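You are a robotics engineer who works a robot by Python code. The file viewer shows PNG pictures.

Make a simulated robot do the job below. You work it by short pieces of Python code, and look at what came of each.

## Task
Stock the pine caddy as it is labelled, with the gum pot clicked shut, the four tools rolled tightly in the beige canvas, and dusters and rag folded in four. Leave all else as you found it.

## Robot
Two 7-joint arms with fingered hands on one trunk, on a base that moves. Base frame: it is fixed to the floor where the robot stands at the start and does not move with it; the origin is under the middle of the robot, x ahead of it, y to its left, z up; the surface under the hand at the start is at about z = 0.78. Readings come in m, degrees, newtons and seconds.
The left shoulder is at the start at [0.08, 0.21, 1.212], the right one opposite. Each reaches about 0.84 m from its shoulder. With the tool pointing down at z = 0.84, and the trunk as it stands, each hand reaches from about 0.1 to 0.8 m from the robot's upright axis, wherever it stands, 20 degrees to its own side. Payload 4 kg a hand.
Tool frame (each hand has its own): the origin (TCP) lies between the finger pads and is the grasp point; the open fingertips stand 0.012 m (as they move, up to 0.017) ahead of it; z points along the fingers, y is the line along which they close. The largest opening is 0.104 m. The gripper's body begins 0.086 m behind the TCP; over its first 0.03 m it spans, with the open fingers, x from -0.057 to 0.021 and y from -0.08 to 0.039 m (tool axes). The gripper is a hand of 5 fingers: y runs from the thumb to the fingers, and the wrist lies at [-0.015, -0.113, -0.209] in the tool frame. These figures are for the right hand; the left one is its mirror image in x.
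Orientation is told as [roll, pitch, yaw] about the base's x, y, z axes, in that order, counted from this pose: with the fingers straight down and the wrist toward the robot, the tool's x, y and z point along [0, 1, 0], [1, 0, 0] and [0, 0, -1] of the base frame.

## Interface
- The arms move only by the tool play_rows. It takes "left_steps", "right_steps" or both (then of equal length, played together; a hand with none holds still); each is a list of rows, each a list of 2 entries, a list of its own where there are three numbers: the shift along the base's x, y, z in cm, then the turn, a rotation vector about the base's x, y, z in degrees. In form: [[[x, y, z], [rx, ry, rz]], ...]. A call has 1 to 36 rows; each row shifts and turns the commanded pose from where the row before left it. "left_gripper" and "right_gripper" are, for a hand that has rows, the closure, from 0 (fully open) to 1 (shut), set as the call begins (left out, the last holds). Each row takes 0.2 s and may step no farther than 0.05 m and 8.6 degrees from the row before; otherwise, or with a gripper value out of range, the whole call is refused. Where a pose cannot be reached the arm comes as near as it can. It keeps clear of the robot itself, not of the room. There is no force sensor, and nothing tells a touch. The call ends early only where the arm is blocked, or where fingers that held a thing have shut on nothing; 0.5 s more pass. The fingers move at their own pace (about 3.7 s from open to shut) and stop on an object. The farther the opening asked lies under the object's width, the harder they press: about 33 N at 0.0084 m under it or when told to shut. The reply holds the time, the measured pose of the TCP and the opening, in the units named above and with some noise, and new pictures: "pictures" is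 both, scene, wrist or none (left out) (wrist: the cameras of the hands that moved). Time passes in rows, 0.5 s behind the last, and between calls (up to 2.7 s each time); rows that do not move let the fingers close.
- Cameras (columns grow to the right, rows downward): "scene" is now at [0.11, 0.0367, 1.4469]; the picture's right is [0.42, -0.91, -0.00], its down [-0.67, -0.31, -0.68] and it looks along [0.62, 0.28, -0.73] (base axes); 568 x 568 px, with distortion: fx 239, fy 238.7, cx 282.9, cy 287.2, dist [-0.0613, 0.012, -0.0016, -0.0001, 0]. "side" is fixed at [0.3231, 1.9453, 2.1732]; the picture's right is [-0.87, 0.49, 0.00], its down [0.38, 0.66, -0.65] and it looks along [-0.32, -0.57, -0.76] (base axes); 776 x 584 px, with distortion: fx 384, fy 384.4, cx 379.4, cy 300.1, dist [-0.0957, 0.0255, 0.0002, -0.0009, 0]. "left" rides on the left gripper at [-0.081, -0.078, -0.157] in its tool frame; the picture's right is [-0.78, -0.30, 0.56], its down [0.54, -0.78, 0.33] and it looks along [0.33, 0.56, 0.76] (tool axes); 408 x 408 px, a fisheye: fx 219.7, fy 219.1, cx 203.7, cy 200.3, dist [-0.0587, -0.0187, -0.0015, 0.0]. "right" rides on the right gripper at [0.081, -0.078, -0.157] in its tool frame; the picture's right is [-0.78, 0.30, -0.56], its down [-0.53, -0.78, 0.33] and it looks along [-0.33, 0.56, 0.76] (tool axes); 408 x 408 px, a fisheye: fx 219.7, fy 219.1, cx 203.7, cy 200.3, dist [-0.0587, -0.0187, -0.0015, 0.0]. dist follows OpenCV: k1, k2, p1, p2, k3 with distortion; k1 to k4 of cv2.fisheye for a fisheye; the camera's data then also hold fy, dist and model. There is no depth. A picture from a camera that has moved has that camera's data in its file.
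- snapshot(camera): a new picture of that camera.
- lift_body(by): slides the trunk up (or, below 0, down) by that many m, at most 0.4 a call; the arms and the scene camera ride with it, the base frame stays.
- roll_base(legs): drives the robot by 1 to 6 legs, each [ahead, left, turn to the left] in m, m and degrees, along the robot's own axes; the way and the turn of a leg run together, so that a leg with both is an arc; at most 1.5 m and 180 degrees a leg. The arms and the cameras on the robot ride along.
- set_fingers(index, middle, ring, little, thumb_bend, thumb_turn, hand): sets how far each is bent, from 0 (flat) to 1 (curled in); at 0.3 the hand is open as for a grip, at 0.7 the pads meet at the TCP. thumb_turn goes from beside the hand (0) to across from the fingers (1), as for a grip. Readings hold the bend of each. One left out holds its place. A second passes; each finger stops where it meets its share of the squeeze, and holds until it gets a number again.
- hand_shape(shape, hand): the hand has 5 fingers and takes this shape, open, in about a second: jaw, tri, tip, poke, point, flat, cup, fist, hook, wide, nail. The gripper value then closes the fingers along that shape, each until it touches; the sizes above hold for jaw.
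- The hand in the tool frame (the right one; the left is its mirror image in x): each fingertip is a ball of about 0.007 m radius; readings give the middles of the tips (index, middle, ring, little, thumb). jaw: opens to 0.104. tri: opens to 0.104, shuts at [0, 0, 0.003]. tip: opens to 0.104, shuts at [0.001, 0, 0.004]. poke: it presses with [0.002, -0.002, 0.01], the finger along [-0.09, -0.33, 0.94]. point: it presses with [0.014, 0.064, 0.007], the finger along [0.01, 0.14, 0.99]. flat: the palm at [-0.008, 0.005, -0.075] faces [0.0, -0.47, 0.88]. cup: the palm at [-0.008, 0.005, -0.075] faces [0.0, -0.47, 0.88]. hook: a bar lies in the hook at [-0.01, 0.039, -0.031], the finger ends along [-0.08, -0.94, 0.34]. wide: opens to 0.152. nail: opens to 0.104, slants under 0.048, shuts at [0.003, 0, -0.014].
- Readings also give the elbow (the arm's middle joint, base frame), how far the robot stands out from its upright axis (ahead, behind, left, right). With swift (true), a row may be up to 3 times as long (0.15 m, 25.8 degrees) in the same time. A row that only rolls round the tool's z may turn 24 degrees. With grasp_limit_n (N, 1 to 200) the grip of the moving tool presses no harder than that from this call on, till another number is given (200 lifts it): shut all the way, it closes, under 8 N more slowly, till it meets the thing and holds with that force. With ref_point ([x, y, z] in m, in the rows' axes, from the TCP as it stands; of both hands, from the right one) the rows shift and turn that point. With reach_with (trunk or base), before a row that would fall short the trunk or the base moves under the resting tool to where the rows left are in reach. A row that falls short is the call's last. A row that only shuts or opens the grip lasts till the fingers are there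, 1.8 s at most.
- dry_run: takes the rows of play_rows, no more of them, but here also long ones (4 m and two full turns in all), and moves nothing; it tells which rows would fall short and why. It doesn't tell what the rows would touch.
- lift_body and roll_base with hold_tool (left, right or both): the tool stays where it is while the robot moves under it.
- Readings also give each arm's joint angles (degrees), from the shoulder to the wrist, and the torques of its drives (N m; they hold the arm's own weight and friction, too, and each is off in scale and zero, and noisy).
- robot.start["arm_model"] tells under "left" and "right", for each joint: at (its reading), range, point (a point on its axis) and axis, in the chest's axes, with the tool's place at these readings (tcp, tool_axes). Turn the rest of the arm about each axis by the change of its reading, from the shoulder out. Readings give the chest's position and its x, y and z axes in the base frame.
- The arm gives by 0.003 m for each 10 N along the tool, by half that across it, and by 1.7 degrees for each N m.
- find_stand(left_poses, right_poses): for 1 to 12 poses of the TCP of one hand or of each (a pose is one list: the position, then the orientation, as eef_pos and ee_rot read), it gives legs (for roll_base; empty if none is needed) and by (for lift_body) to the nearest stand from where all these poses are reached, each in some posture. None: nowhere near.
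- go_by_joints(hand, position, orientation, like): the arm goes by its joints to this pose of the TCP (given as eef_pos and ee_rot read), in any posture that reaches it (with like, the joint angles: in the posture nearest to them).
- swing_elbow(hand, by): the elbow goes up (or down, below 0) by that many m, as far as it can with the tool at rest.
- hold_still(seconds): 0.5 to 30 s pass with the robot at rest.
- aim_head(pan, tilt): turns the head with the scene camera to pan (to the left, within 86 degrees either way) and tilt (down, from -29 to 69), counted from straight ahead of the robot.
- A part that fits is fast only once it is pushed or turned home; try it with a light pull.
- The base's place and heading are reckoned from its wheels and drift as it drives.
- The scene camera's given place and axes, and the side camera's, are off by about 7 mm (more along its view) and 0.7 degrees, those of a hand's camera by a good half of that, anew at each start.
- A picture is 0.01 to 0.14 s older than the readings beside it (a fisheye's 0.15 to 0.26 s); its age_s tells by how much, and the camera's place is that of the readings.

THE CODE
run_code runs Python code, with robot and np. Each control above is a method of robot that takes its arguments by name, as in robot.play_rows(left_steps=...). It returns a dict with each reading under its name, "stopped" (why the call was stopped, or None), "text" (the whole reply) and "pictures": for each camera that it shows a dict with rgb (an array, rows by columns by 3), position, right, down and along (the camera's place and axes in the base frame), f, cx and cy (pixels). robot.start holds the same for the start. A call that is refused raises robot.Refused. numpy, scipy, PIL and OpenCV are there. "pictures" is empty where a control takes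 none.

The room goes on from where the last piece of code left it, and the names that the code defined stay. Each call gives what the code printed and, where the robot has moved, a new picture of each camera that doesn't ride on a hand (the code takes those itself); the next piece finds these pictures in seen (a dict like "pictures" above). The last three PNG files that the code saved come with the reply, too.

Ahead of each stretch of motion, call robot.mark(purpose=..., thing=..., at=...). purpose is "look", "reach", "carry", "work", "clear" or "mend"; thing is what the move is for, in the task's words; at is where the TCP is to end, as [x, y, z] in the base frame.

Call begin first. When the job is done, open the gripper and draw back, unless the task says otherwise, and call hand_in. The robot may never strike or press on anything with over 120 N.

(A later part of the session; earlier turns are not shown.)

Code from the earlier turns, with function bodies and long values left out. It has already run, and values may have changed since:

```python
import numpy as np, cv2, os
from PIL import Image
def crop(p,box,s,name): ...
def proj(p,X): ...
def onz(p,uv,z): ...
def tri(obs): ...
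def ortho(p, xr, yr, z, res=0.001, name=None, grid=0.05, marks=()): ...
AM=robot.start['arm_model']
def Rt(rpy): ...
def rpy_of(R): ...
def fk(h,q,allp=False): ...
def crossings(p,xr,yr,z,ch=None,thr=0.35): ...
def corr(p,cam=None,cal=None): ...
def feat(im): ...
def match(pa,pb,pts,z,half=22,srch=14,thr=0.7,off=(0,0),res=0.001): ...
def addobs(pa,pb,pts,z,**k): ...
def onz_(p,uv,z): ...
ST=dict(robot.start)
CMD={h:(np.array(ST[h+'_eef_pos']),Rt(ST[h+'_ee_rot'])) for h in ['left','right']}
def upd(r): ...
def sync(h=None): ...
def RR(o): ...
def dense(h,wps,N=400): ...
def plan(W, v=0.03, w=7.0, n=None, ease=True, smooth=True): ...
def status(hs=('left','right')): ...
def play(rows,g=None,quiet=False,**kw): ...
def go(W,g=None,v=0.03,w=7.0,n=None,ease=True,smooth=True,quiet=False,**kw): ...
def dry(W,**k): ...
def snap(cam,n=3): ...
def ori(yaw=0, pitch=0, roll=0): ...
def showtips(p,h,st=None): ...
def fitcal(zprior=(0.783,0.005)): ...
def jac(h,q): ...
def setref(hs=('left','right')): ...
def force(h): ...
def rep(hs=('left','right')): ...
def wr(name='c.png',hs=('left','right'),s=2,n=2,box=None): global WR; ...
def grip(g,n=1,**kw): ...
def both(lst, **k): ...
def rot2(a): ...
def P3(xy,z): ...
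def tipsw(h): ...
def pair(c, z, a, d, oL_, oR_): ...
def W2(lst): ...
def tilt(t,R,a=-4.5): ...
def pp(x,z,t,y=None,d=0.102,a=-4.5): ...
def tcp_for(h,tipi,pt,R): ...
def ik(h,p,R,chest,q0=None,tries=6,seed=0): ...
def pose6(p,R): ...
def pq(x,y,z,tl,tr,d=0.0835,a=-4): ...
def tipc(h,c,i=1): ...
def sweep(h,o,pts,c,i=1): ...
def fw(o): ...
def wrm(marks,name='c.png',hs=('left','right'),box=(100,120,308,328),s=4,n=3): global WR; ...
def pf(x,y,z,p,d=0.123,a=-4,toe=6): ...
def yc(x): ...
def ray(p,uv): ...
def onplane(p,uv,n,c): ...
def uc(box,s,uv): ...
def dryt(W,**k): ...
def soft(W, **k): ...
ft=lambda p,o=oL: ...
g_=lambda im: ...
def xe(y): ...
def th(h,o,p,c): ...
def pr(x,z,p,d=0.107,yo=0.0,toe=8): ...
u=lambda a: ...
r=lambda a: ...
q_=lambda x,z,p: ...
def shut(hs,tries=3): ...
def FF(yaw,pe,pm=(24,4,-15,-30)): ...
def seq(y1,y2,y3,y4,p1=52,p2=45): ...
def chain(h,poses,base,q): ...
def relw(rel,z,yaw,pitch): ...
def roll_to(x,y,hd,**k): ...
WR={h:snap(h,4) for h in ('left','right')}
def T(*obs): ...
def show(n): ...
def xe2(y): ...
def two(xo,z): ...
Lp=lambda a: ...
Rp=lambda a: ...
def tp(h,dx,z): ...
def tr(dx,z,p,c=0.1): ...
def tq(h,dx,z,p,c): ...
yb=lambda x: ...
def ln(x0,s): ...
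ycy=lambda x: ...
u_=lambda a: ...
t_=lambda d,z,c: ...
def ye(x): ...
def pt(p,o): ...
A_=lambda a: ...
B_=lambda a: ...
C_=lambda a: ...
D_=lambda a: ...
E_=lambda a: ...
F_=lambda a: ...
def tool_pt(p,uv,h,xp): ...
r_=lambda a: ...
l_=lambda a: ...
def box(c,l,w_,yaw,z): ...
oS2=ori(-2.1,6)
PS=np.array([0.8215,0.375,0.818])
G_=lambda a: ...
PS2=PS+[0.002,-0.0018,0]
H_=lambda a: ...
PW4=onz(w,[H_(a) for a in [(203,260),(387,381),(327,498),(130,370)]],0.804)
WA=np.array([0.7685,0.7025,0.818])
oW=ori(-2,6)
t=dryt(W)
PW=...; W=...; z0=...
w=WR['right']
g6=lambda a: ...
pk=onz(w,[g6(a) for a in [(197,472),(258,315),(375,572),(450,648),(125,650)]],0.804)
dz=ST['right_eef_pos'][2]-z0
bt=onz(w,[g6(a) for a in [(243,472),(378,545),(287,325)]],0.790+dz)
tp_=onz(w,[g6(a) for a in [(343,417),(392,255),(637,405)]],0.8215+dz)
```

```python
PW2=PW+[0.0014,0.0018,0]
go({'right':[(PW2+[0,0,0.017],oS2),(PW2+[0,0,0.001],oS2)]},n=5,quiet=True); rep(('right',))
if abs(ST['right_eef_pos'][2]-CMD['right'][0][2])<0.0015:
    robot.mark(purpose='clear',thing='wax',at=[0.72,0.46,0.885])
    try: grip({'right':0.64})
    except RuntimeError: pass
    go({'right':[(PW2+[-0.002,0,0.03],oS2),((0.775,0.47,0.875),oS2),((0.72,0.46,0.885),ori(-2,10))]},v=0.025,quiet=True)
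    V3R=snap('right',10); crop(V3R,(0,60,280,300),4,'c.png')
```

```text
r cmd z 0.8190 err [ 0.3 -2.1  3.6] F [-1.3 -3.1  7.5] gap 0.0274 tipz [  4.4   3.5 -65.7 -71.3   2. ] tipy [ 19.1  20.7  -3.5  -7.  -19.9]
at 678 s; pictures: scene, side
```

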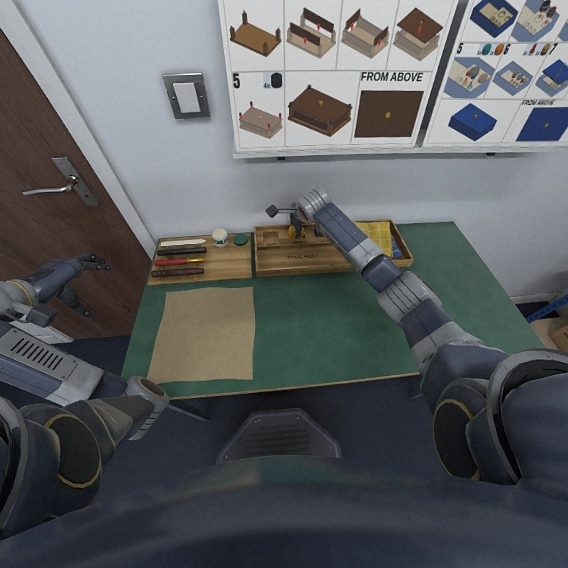

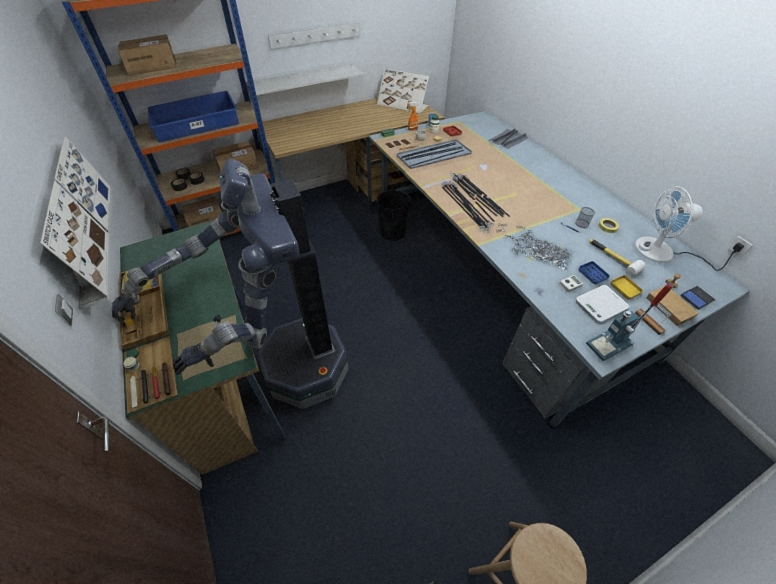

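```python
wr('c.png',('right',),6,6,box=(120,170,270,300))
p=snap('scene',6); crop(p,(270,205,330,255),14,'sc.png')
l=snap('left',6); uv=proj(l,np.array([0.82,0.47,0.82])).astype(int); print(uv); crop(l,(uv[0]-30,uv[1]-30,uv[0]+30,uv[1]+30),12,'l.png')
```

```text
[333  63]
at 678 s; pictures: c.png, sc.png, l.png
```

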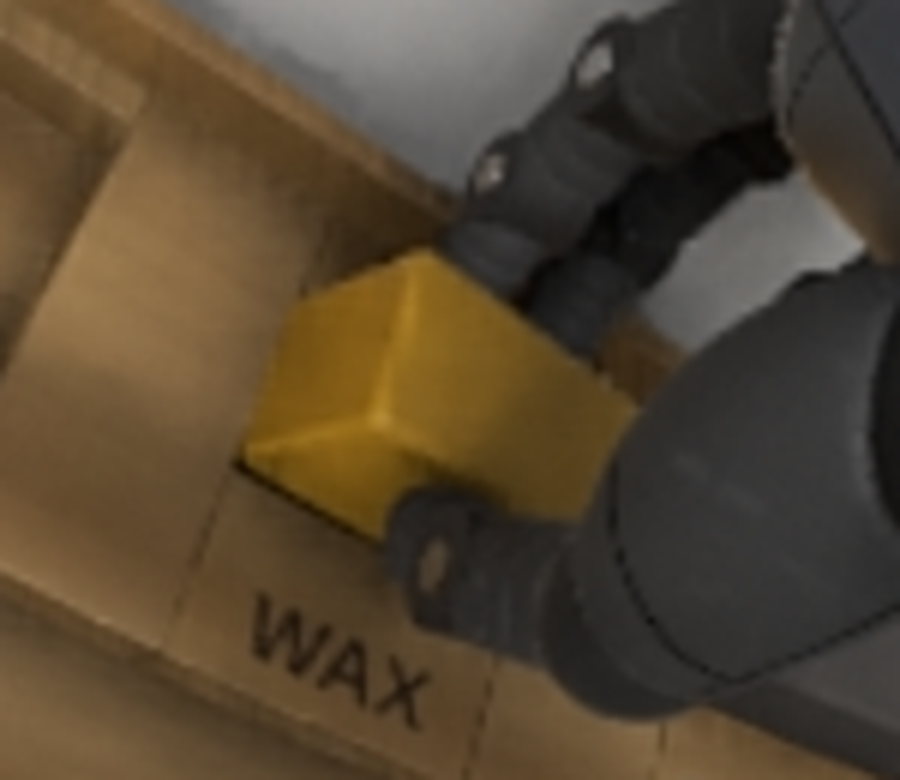

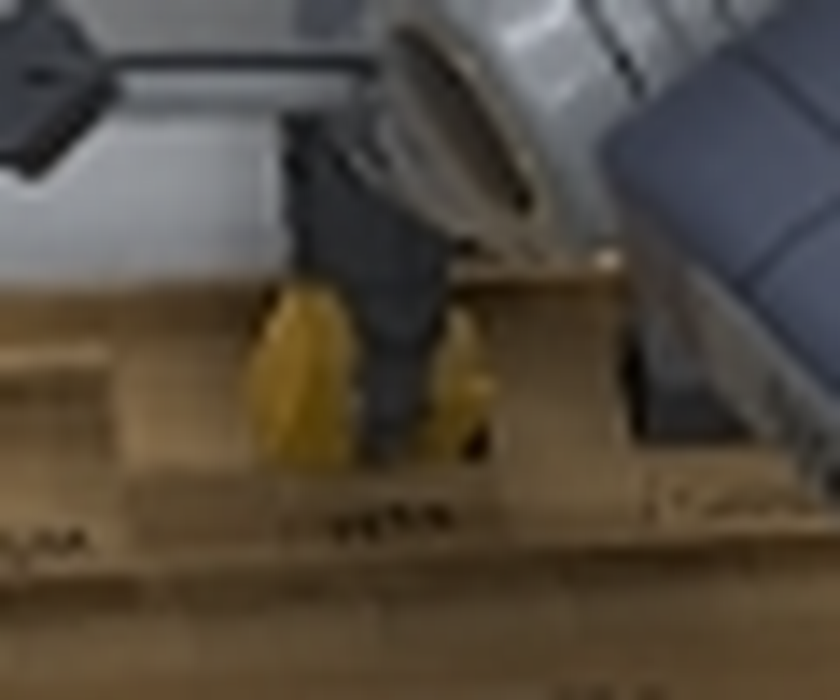

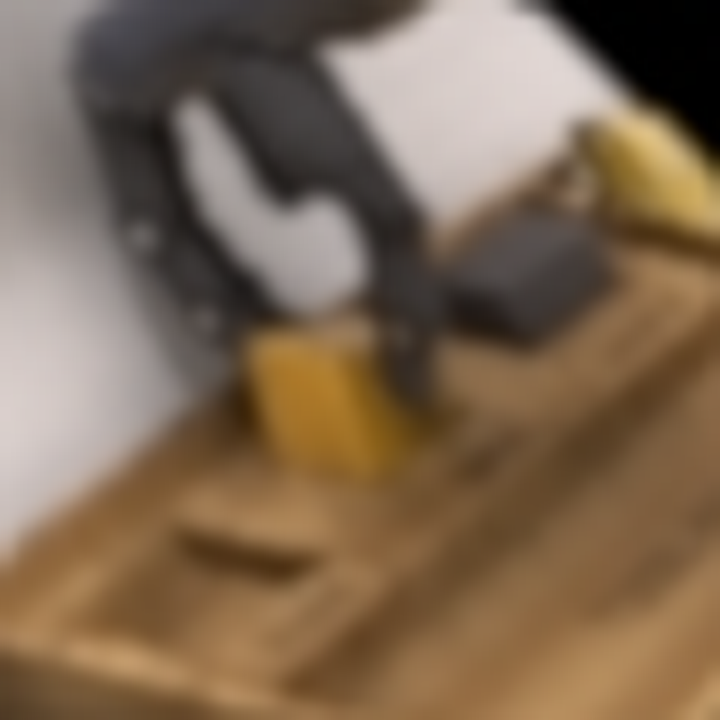

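```python
w=WR['right']
print('near face',[onplane(w,g6(a),(1,0,0),0.8112) for a in [(245,455),(378,420),(440,462),(385,540)]])
print('far top',[onplane(w,g6(a),(1,0,0),0.838) for a in [(418,252),(637,410),(290,315)]])
print('pocket',onz(w,[g6(a) for a in [(235,460),(300,295),(165,650),(495,650)]],0.804)); print(ST['right_eef_pos'],ST['right_ee_rot'])
```

```text
near face [array([0.8112, 0.4992, 0.8011]), array([0.8112, 0.4933, 0.8304]), array([0.8112, 0.4816, 0.8281]), array([0.8112, 0.4707, 0.796 ])]
far top [array([0.838 , 0.495 , 0.8308]), array([0.838 , 0.4477, 0.8243]), array([0.838 , 0.4989, 0.7985])]
pocket [[0.8084 0.5013 0.804 ]
 [0.8388 0.5003 0.804 ]
 [0.7773 0.5021 0.804 ]
 [0.7983 0.4511 0.804 ]]
[0.8265, 0.4726, 0.8226] [0.1, -6.3, -2.0]
at 678 s; pictures: none, as the robot has not moved
```

```python
robot.mark(purpose='mend',thing='wax',at=list(map(float,PW2+[0,0,0.02])))
go({'right':[(PW2+[0,-0.0012,0.0045],oS2)]},n=1,quiet=True); rep(('right',))
try: grip({'right':0.64})
except RuntimeError: pass
wr('b.png',('right',),6,4,box=(120,170,270,300))
w=WR['right']
```

```text
r cmd z 0.8225 err [ 0.4 -1.1  0.6] F [ 0.3 -1.1  2.5] gap 0.0274 tipz [  4.4   3.5 -65.7 -71.3   2.1] tipy [ 19.1  20.7  -3.5  -7.  -21.3]
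at 680 s; pictures: scene, side, b.png
```

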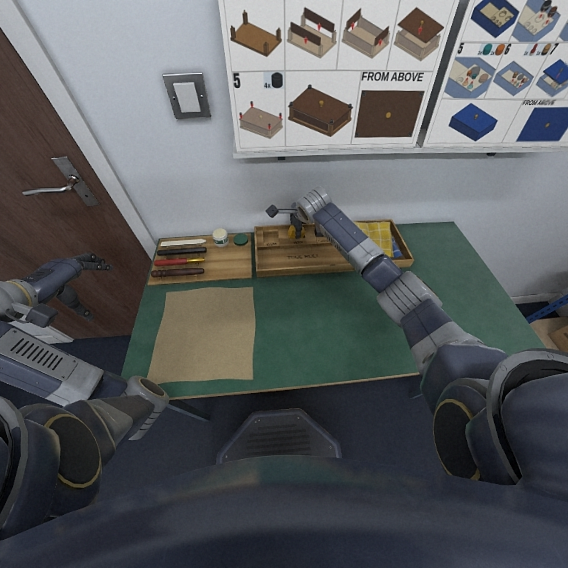

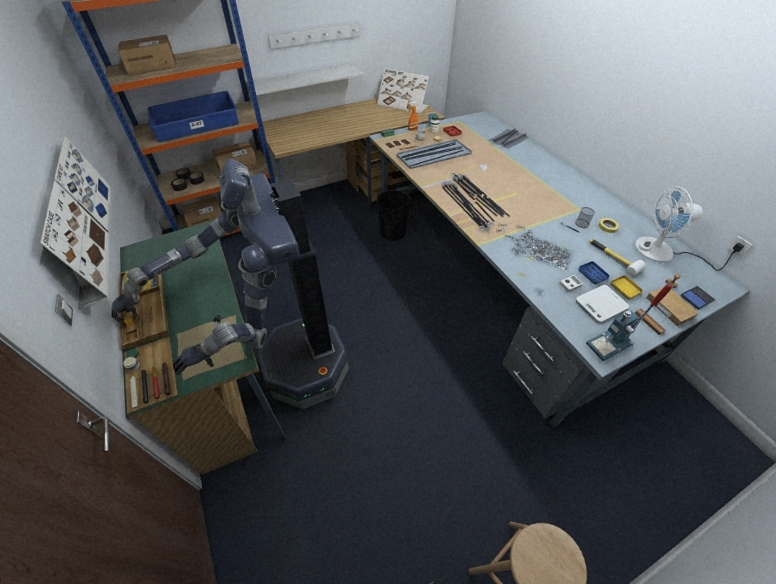

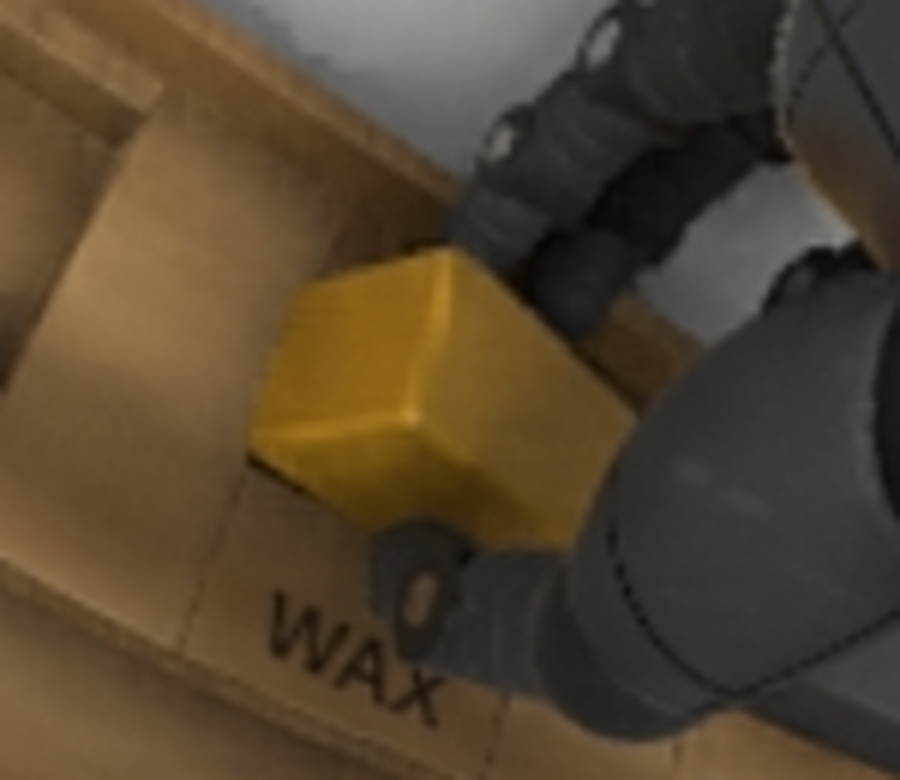

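```python
for xn in (0.810,0.812):
    nf=[onplane(w,g6(a),(1,0,0),xn) for a in [(248,442),(410,418),(480,472)]]; ft_=[onplane(w,g6(a),(1,0,0),xn+0.027) for a in [(452,246),(636,418),(298,290)]]
    print(nf,ft_, np.degrees(np.arctan2(nf[0][1]-nf[1][1],nf[1][2]-nf[0][2])),np.linalg.norm(nf[0]-nf[1]), np.degrees(np.arctan2(ft_[0][2]-ft_[1][2],ft_[0][1]-ft_[1][1])))
print('pocket',onz(w,[g6(a) for a in [(248,458),(185,650),(503,690)]],0.804)); print(ST['right_eef_pos'])
print(ori(0,0,10)[:,2])
```

```text
[array([0.81  , 0.5018, 0.8074]), array([0.81  , 0.4922, 0.8364]), array([0.81  , 0.4781, 0.8323])] [array([0.837 , 0.4934, 0.8367]), array([0.837 , 0.4472, 0.8229]), array([0.837 , 0.5023, 0.807 ])] 18.316324190113242 0.030547667668743575 16.630953706721453
[array([0.812 , 0.5004, 0.8031]), array([0.812 , 0.4905, 0.8329]), array([0.812 , 0.476 , 0.8287])] [array([0.839 , 0.4922, 0.8341]), array([0.839 , 0.4451, 0.8201]), array([0.839 , 0.5012, 0.8038])] 18.37724916517346 0.03140143308831614 16.554050561619555
pocket [[0.8093 0.4999 0.804 ]
 [0.7783 0.4996 0.804 ]
 [0.7921 0.4484 0.804 ]]
[0.8264, 0.4729, 0.8222]
[ 0.          0.17364818 -0.98480775]
at 680 s; pictures: none, as the robot has not moved
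```

```python
oT=ori(-2.1,6,17.5); GT=np.array([0.8258,0.4700,0.8237])
W={'right':[(GT+[0,0.001,0.008],ori(-2.1,6,13)),(GT+[0,0.004,0.0145],oS2)]}
t=dryt({'right':[(GT,oT)]+W['right']}); print(t)
if t.startswith('every'):
    go({'right':[(GT,oT)]},w=6,quiet=True)
    grip({'right':1.0},grasp_limit_n=10); print(ST['right_fingertips'],ST['right_finger_gap'],ST['right_eef_pos'])
    go(W,v=0.006,w=5)
    wr('c.png',('right',),6,8,box=(120,170,270,300))
```

```text
every row is in reach
[[0.0092, 0.0186, 0.0032], [-0.0097, 0.019, 0.0034], [-0.025, -0.0073, -0.06], [-0.0359, -0.0083, -0.0662], [-0.0007, -0.0205, 0.003]] 0.0266 [0.8256, 0.4693, 0.8237]
right pos [0.8257, 0.4732, 0.8384] rot [-0.1, -6.0, -1.9] gap 0.0263 err mm [-0.1 -0.8  0.2] q [12.4, 61.0, -53.9, 54.5, 23.8, -60.1, 32.2] tq [0.11, 15.51, 3.41, 4.45, -0.48, 0.82, -0.05]
at 684 s; pictures: scene, side, c.png
```

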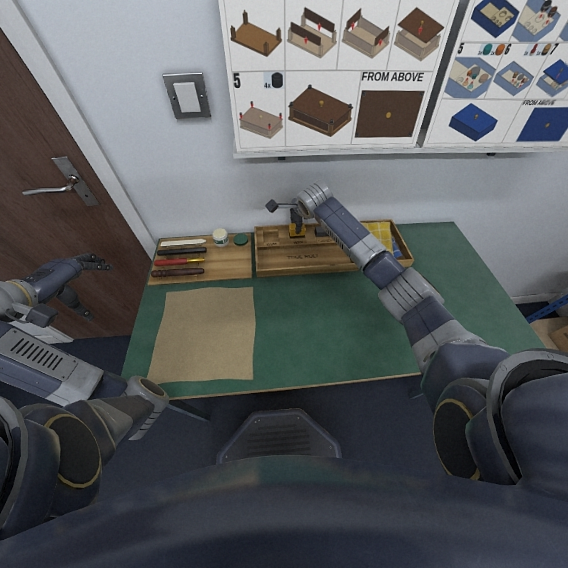

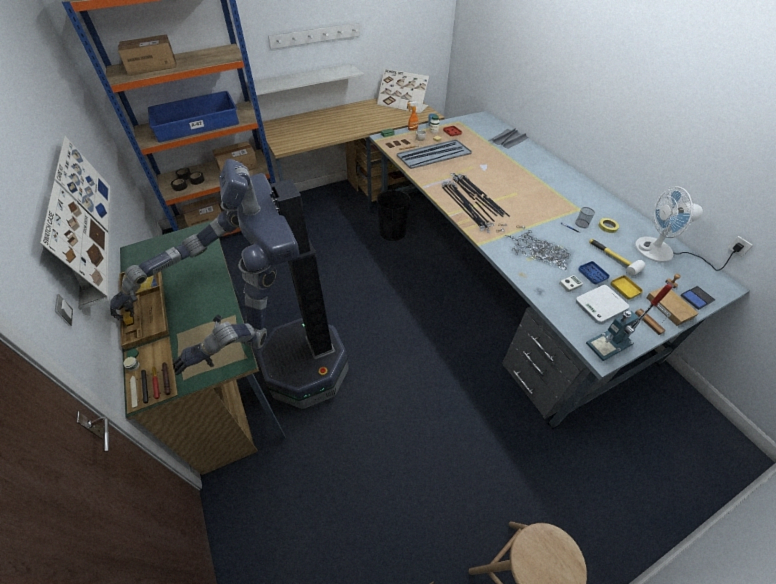

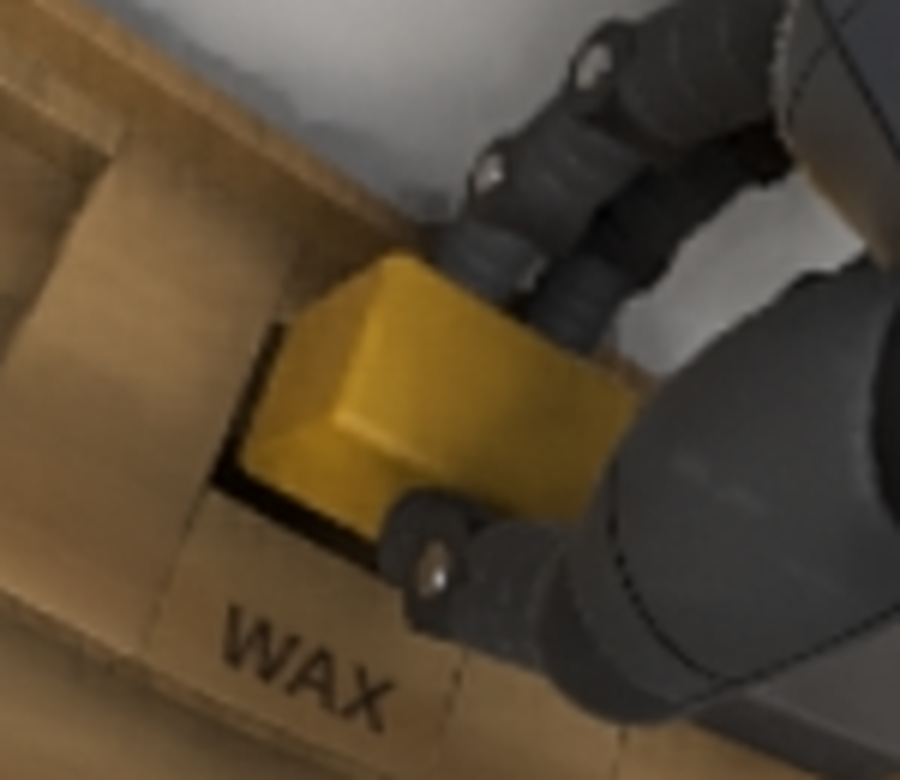

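```python
w=WR['right']
zb=ST['right_eef_pos'][2]-0.0282
a=ortho(w,(0.795,0.85),(0.44,0.515),0.803,0.0001,grid=0.005); b=ortho(w,(0.795,0.85),(0.44,0.515),zb,0.0001,grid=0.005)
Image.fromarray(g_(np.hstack([a,b]))).save('a.png')
p=snap('scene',12); 
a=ortho(p,(0.78,0.86),(0.42,0.53),0.803,0.00015,grid=0.01); b=ortho(p,(0.78,0.86),(0.42,0.53),zb,0.00015,grid=0.01)
Image.fromarray(g_(np.hstack([a,b]))).save('b.png'); print(zb)
```

```text
0.8102
at 684 s; pictures: a.png, b.png
```

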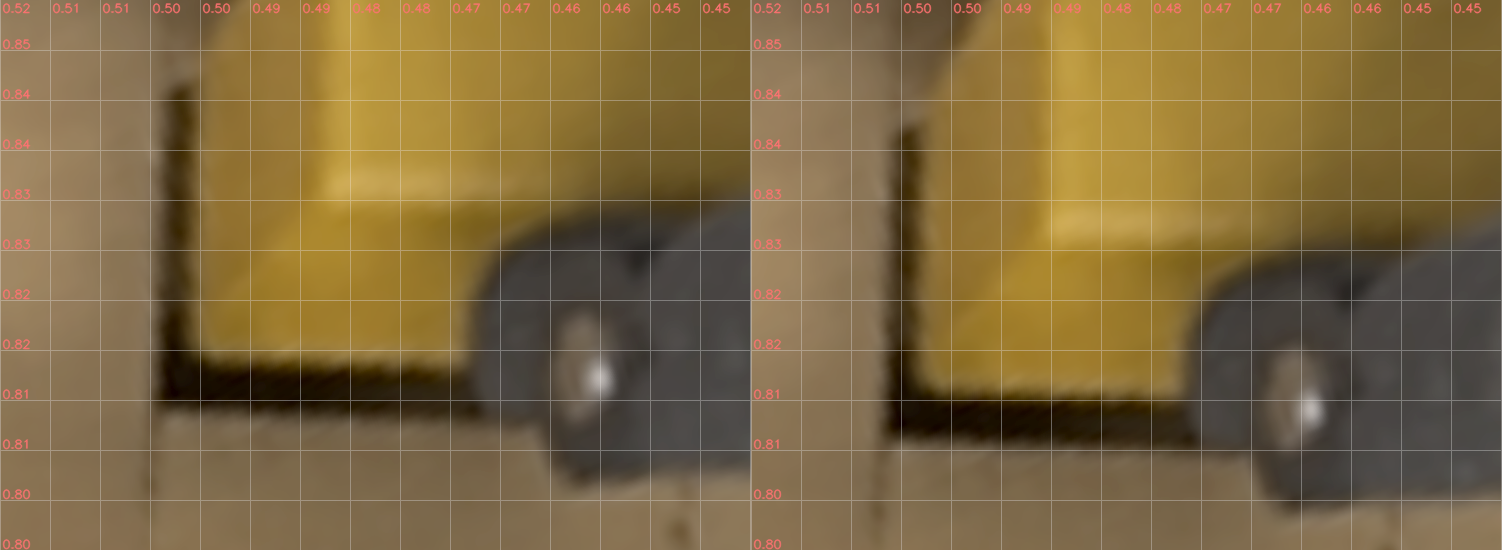

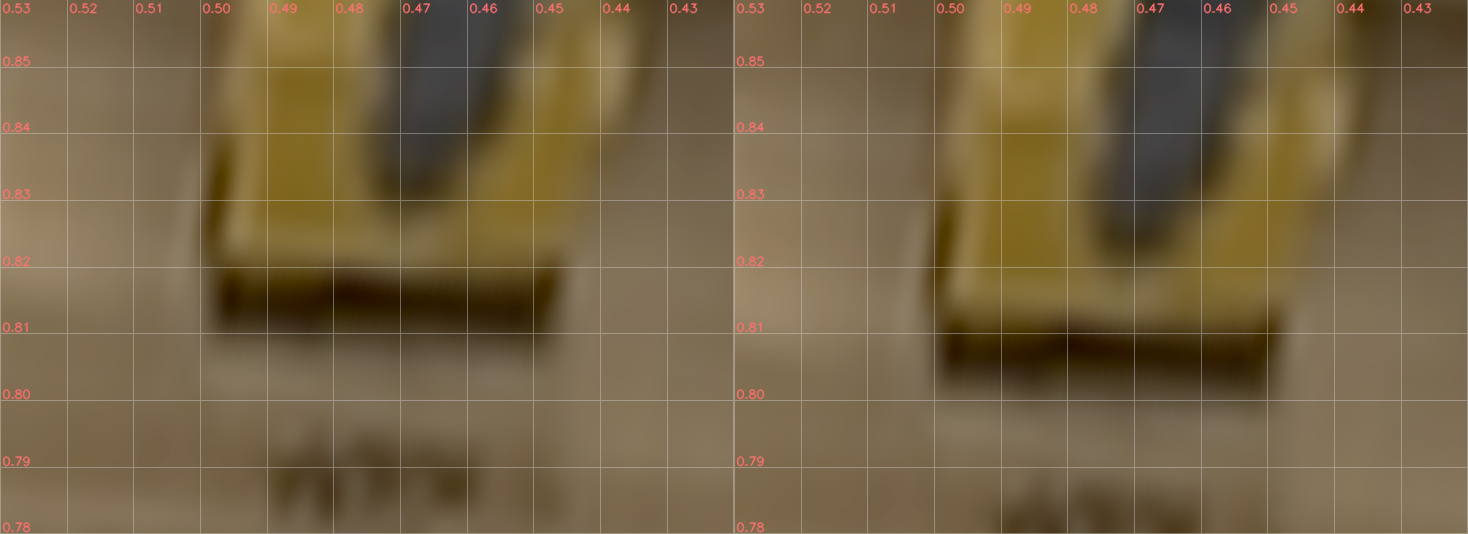

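```python
import inspect
status()
print(CMD)
```

```text
left pos [0.5595, 0.9734, 0.9403] rot [-0.3, -15.9, -13.9] gap 0.0986 err mm [-0.5 -1.6  0.3] q [32.3, 27.7, 21.2, 117.2, 39.4, -110.3, -38.8] tq [-0.12, 8.39, -0.08, 3.66, 0.67, 0.89, -0.02]
right pos [0.8257, 0.4732, 0.8384] rot [-0.1, -6.0, -1.9] gap 0.0263 err mm [-0.1 -0.8  0.2] q [12.4, 61.0, -53.9, 54.5, 23.8, -60.1, 32.2] tq [0.11, 15.51, 3.41, 4.45, -0.48, 0.82, -0.05]
{'left': (array([0.56 , 0.975, 0.94 ]), array([[ 2.41921896e-01,  9.32708115e-01,  2.67449748e-01],
       [ 9.70295726e-01, -2.32550252e-01, -6.66827116e-02],
       [-5.12479987e-18,  2.75637356e-01, -9.61261696e-01]])), 'right': (array([0.8258, 0.474 , 0.8382]), array([[ 3.66437087e-02,  9.93853968e-01,  1.04458261e-01],
       [ 9.99328394e-01, -3.64429706e-02, -3.83031056e-03],
       [ 1.50166953e-16,  1.04528463e-01, -9.94521895e-01]]))}
at 684 s; pictures: none, as the robot has not moved
```

```python
robot.mark(purpose="carry",thing="wax",at=[0.8268,0.473,0.819])
setref()
go({'right':[(np.array([0.8268,0.4730,0.8345]),None),(np.array([0.8268,0.4730,0.8265]),None)]},v=0.004)
rep(('right',))
wr('c.png',hs=('right',),s=2)
```

```text
right pos [0.8268, 0.4723, 0.8262] rot [0.0, -5.9, -1.9] gap 0.0263 err mm [ 0.  -0.7 -0.3] q [12.1, 60.1, -53.9, 53.1, 23.4, -58.3, 32.1] tq [0.08, 15.24, 3.26, 4.84, -0.41, 0.88, -0.09]
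r cmd z 0.8265 err [ 0.  -0.7 -0.3] F [ 0.1 -0.4  0.1] gap 0.0263 tipz [  3.2   3.4 -65.6 -70.9   3. ] tipy [ 18.6  19.   -5.7  -5.  -20.5]
at 686 s; pictures: scene, side, c.png
```

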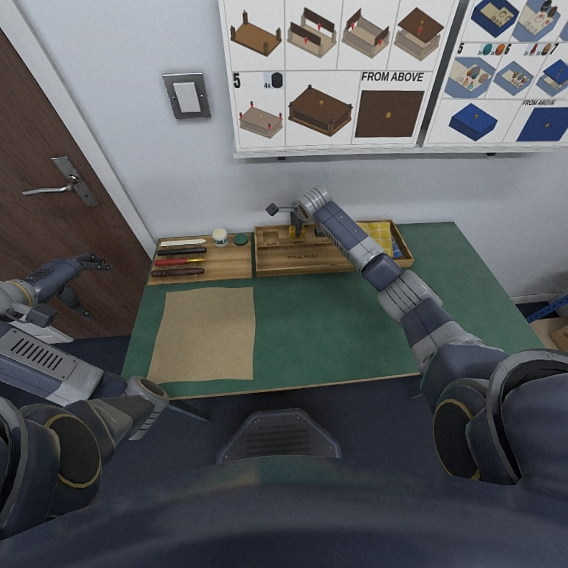

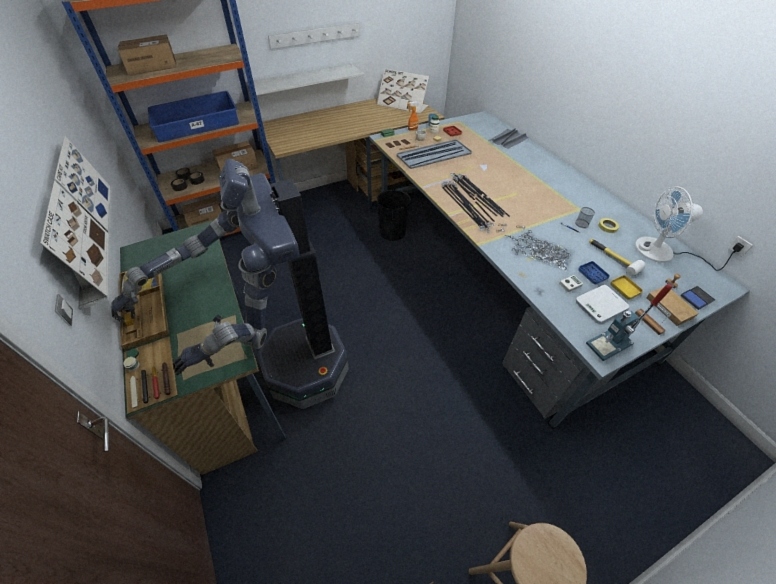

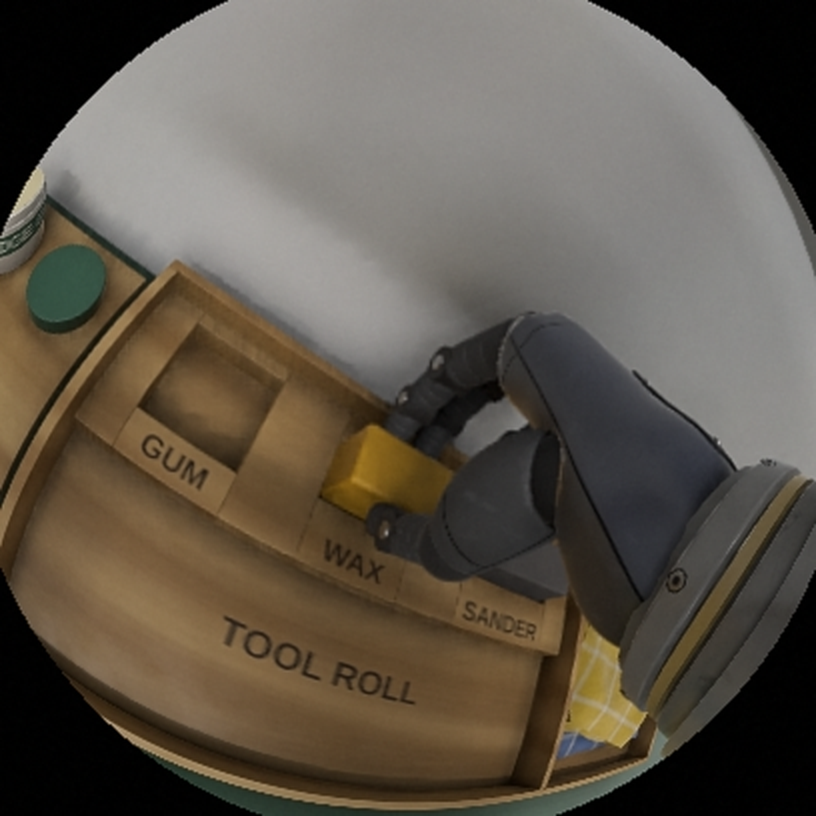

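```python
go({'right':[(np.array([0.8268,0.4730,0.8188]),None)]},v=0.004)
rep(('right',))
wr('c.png',hs=('right',),s=2)
```

```text
right pos [0.8272, 0.4724, 0.8189] rot [0.0, -6.0, -1.9] gap 0.0263 err mm [ 0.4 -0.6  0.1] q [11.9, 59.6, -53.9, 52.4, 23.1, -57.3, 32.2] tq [-0.49, 15.39, 3.03, 4.73, -0.47, 0.86, -0.01]
r cmd z 0.8188 err [ 0.4 -0.6  0.1] F [-0.  -0.6  0.1] gap 0.0263 tipz [  3.2   3.4 -65.6 -70.9   3. ] tipy [ 18.6  19.   -5.7  -5.  -20.5]
at 687 s; pictures: scene, side, c.png
```

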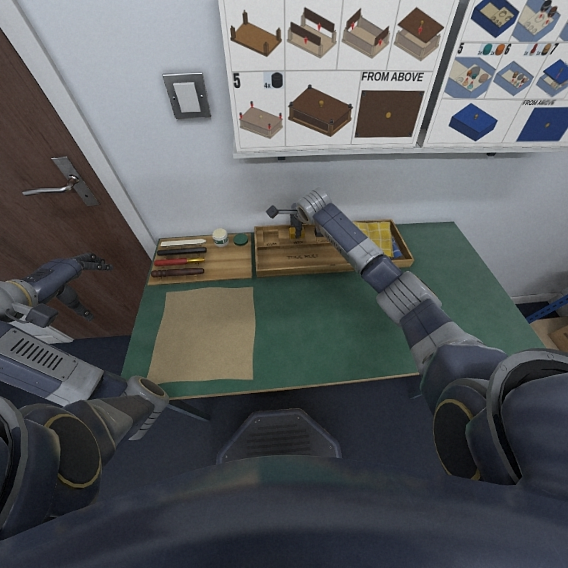

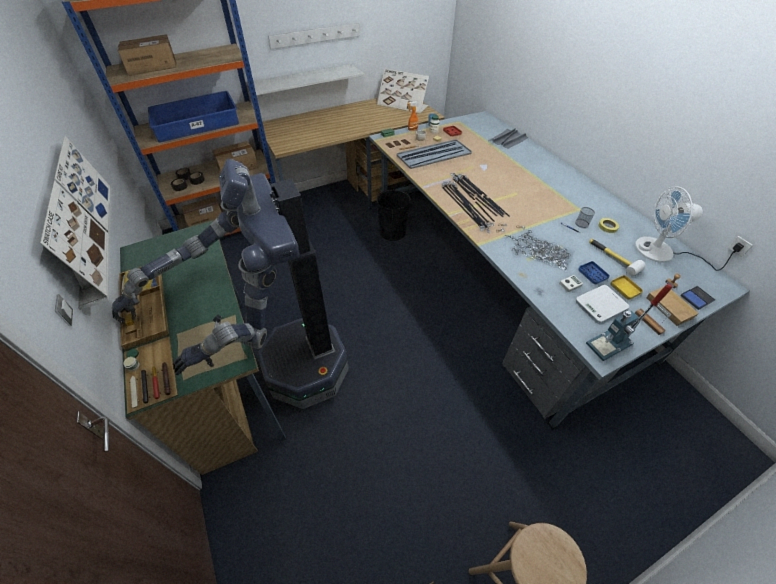

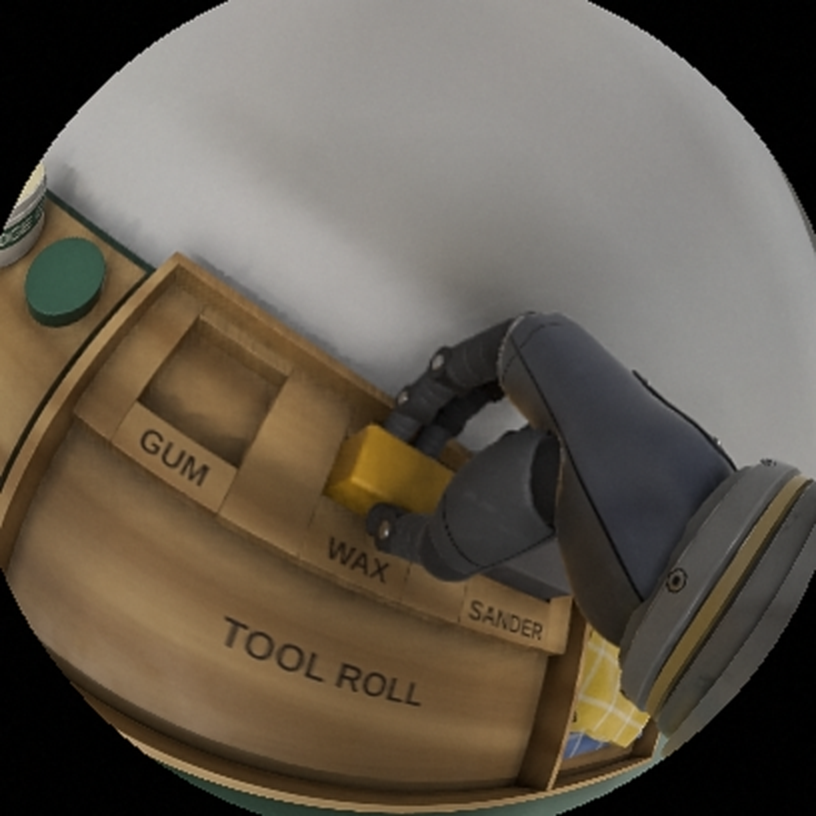

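```python
VG=snap('right',10)
robot.mark(purpose="clear",thing="wax",at=[0.70,0.40,0.90])
try: grip({'right':0.64})
except RuntimeError: pass
print(ST['right_finger_gap'])
W={'right':[(np.array([0.8255,0.473,0.850]),None),(np.array([0.79,0.465,0.878]),None),(np.array([0.70,0.40,0.90]),ori(0,10))]}
print(dryt(W))
go(W,v=0.025)
wr('c.png',hs=('right',),s=2)
```

```text
0.0367
every row is in reach
right pos [0.6994, 0.3988, 0.9003] rot [0.1, -10.0, -0.2] gap 0.0378 err mm [-0.6 -1.2  0.3] q [39.5, 48.5, -57.0, 97.1, 24.1, -77.0, 26.4] tq [-0.45, 11.62, 3.67, 3.35, -0.3, 0.81, -0.06]
at 691 s; pictures: scene, side, c.png
```

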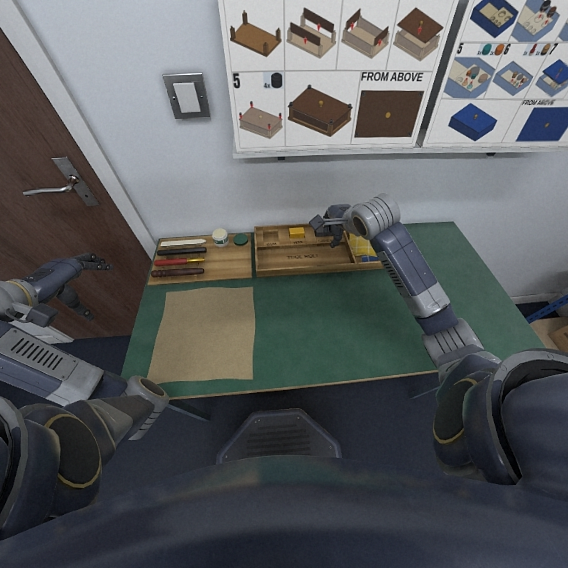

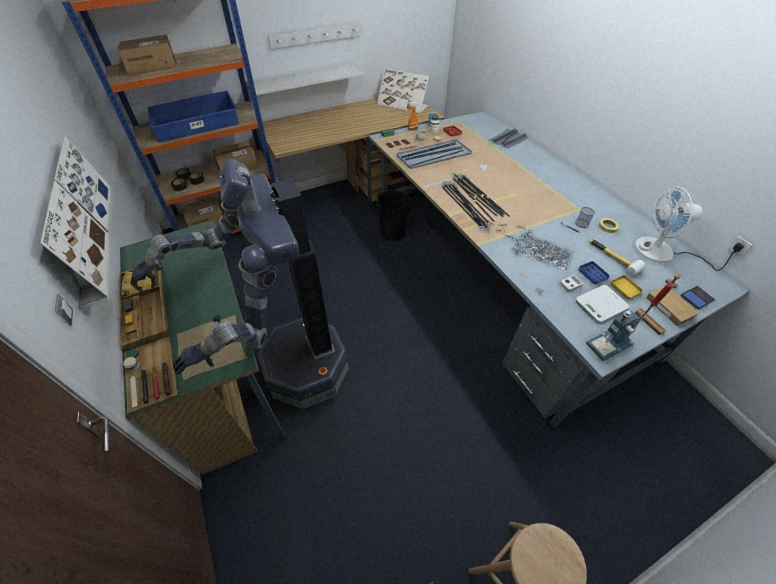

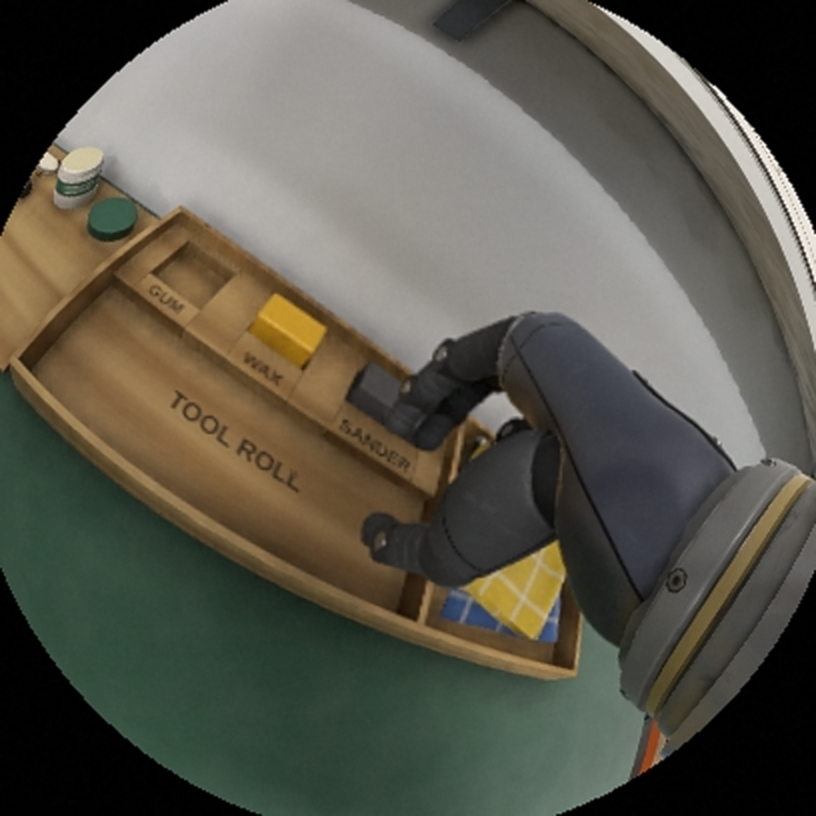

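```python
VH=snap('right',10)
a=ortho(VG,(0.77,0.89),(0.52,0.72),0.803,res=0.00025,name='a.png',grid=0.01)
b=ortho(VG,(0.77,0.89),(0.60,0.78),0.799,res=0.00025,name='b.png',grid=0.01)
crop(VH,(0,50,140,190),6,'c.png')
```

```text
at 691 s; pictures: a.png, b.png, c.png
```

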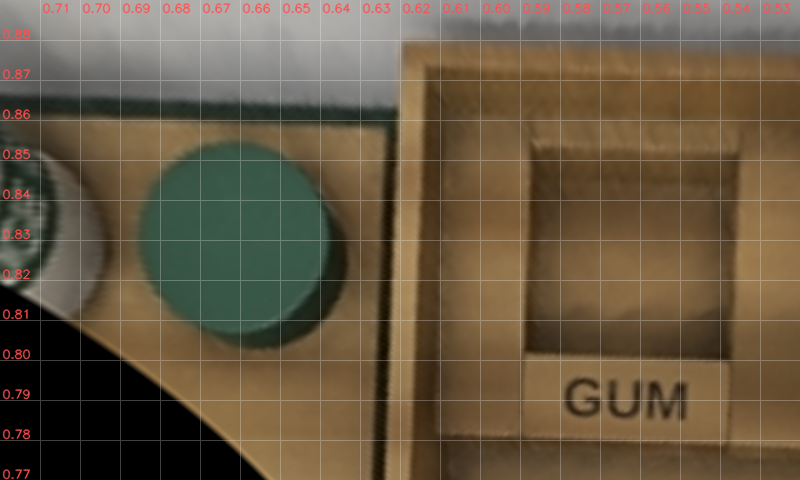

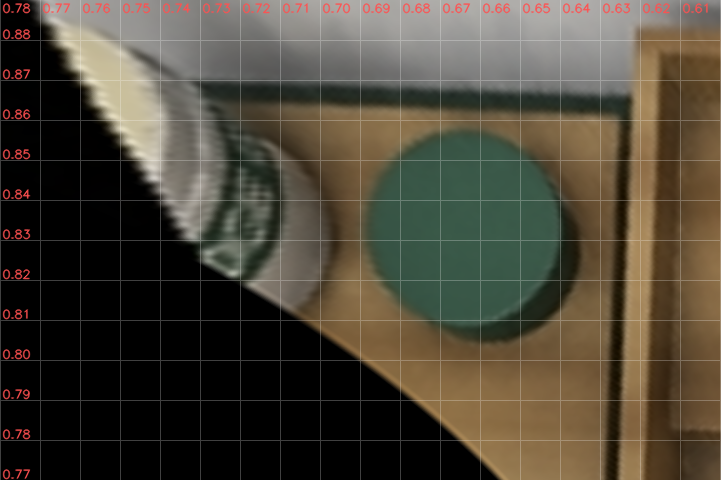

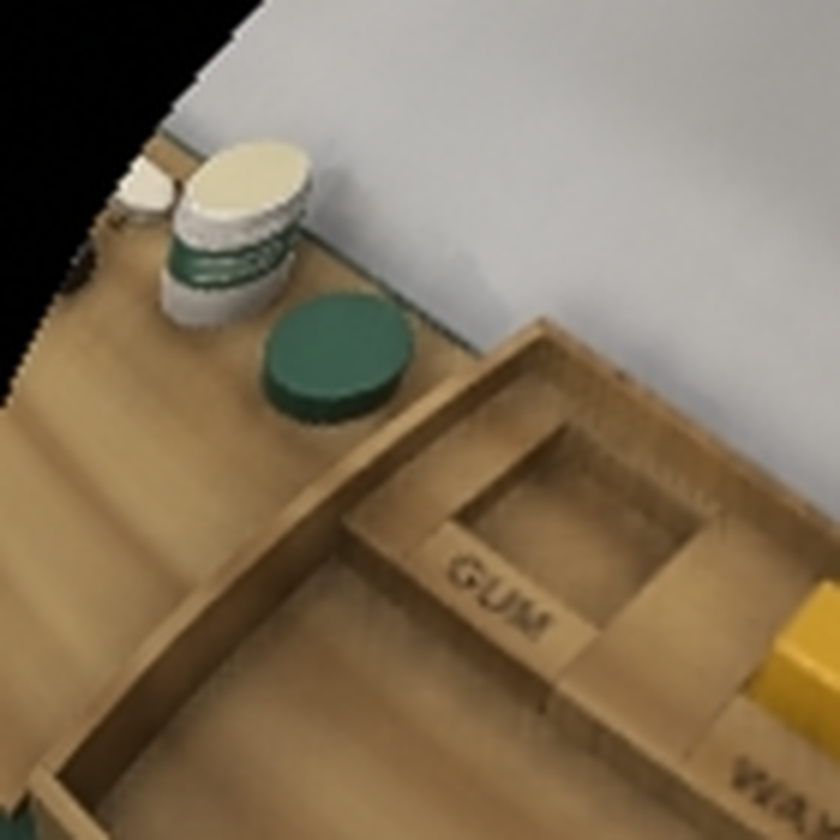

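```python
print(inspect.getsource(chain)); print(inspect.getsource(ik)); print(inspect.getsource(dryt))
print({k:ST[k] for k in ST if 'chest' in k or 'base' in k or 'stands' in k or 'out' in k})
for yaw in (0,15,30,40):
    o=ori(yaw,0)
    W={'left':[(np.array([0.78,0.70,0.88]),o),(np.array([0.832,0.665,0.8005]),o),(np.array([0.832,0.665,0.85]),o),(np.array([0.8367,0.7325,0.85]),o),(np.array([0.8367,0.7325,0.825]),o),(np.array([0.83,0.7,0.87]),o),(np.array([0.827,0.563,0.87]),ori(min(yaw,10),0)),(np.array([0.827,0.563,0.83]),ori(min(yaw,10),0))]}
    print(yaw,dryt(W,v=0.045)[:300])
```

```text
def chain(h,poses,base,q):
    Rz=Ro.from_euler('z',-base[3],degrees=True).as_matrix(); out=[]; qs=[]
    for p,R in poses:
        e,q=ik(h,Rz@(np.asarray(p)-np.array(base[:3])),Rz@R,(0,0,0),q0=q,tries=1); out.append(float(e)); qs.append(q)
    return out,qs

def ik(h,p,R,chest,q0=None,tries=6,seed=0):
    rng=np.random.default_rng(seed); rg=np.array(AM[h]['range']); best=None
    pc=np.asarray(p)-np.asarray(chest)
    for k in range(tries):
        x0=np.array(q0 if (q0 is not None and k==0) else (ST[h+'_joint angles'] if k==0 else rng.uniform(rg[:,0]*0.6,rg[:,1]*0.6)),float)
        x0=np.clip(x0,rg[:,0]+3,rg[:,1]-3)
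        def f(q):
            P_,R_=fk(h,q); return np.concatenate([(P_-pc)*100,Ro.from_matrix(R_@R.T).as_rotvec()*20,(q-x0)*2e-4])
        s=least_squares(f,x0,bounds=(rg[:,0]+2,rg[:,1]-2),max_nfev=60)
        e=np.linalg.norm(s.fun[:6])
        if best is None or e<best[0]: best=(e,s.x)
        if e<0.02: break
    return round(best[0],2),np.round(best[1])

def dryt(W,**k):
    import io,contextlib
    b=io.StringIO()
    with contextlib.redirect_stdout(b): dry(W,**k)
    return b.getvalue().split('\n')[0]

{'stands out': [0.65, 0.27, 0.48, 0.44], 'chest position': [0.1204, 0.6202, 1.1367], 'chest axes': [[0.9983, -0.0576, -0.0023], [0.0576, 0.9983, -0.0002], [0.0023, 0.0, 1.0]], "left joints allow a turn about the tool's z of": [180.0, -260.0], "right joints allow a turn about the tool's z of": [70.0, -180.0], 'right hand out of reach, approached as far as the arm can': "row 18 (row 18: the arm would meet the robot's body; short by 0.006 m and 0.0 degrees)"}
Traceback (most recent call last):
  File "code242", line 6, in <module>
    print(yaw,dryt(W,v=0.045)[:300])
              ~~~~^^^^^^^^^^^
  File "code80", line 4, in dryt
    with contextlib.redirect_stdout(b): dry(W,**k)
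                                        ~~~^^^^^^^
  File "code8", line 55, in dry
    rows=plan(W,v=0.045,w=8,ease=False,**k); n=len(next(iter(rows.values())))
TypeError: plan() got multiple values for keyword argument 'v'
at 691 s; pictures: none, as the robot has not moved
```

```python
for yaw in (0,15,30,40):
    o=ori(yaw,0)
    W={'left':[(np.array([0.78,0.70,0.88]),o),(np.array([0.832,0.665,0.8005]),o),(np.array([0.832,0.665,0.85]),o),(np.array([0.8367,0.7325,0.85]),o),(np.array([0.8367,0.7325,0.825]),o),(np.array([0.83,0.7,0.87]),o),(np.array([0.827,0.563,0.87]),ori(min(yaw,10),0)),(np.array([0.827,0.563,0.83]),ori(min(yaw,10),0))]}
    print(yaw,dryt(W)[:400])
    e,qs=chain('left',W['left'],(0.1204,0.6202,1.1367,-3.3),ST['left_joint angles']); print(e); print(np.array(qs)[[1,4,7]])
print(AM['left']['range'])
```

```text
0 every row is in reach
[0.0, 0.0, 0.0, 0.0, 0.0, 0.0, 0.0, 0.0]
[[-10.  55.  -6.  43.  -7. -63.  20.]
 [ -3.  54.  -4.  49.  -3. -67.  11.]
 [-20.  65. -10.  30. -10. -63.  32.]]
15 every row is in reach
[0.0, 0.0, 0.0, 0.0, 0.0, 0.0, 0.0, 0.0]
[[-12.  57. -11.  39. -14. -67.  41.]
 [ -5.  55.  -9.  47. -11. -70.  31.]
 [-22.  68. -11.  25. -15. -65.  45.]]
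30 every row is in reach
[0.0, 0.0, 0.0, 0.0, 0.0, 0.0, 0.0, 0.0]
[[-15.  62. -14.  30. -19. -71.  60.]
 [ -7.  59. -12.  41. -17. -75.  50.]
 [-22.  68. -14.  25. -13. -65.  46.]]
40 every row is in reach
[0.0, 0.0, 0.0, 0.0, 0.0, 0.0, 0.0, 0.0]
[[-17.  67. -12.  20. -23. -73.  71.]
 [-10.  62. -11.  34. -22. -77.  61.]
 [-22.  68. -11.  25. -15. -65.  45.]]
[[-107.0, 107.0], [-66.0, 124.0], [-147.0, 147.0], [2.0, 147.0], [-164.0, 164.0], [-115.0, 115.0], [-172.0, 172.0]]
at 691 s; pictures: scene, side
```

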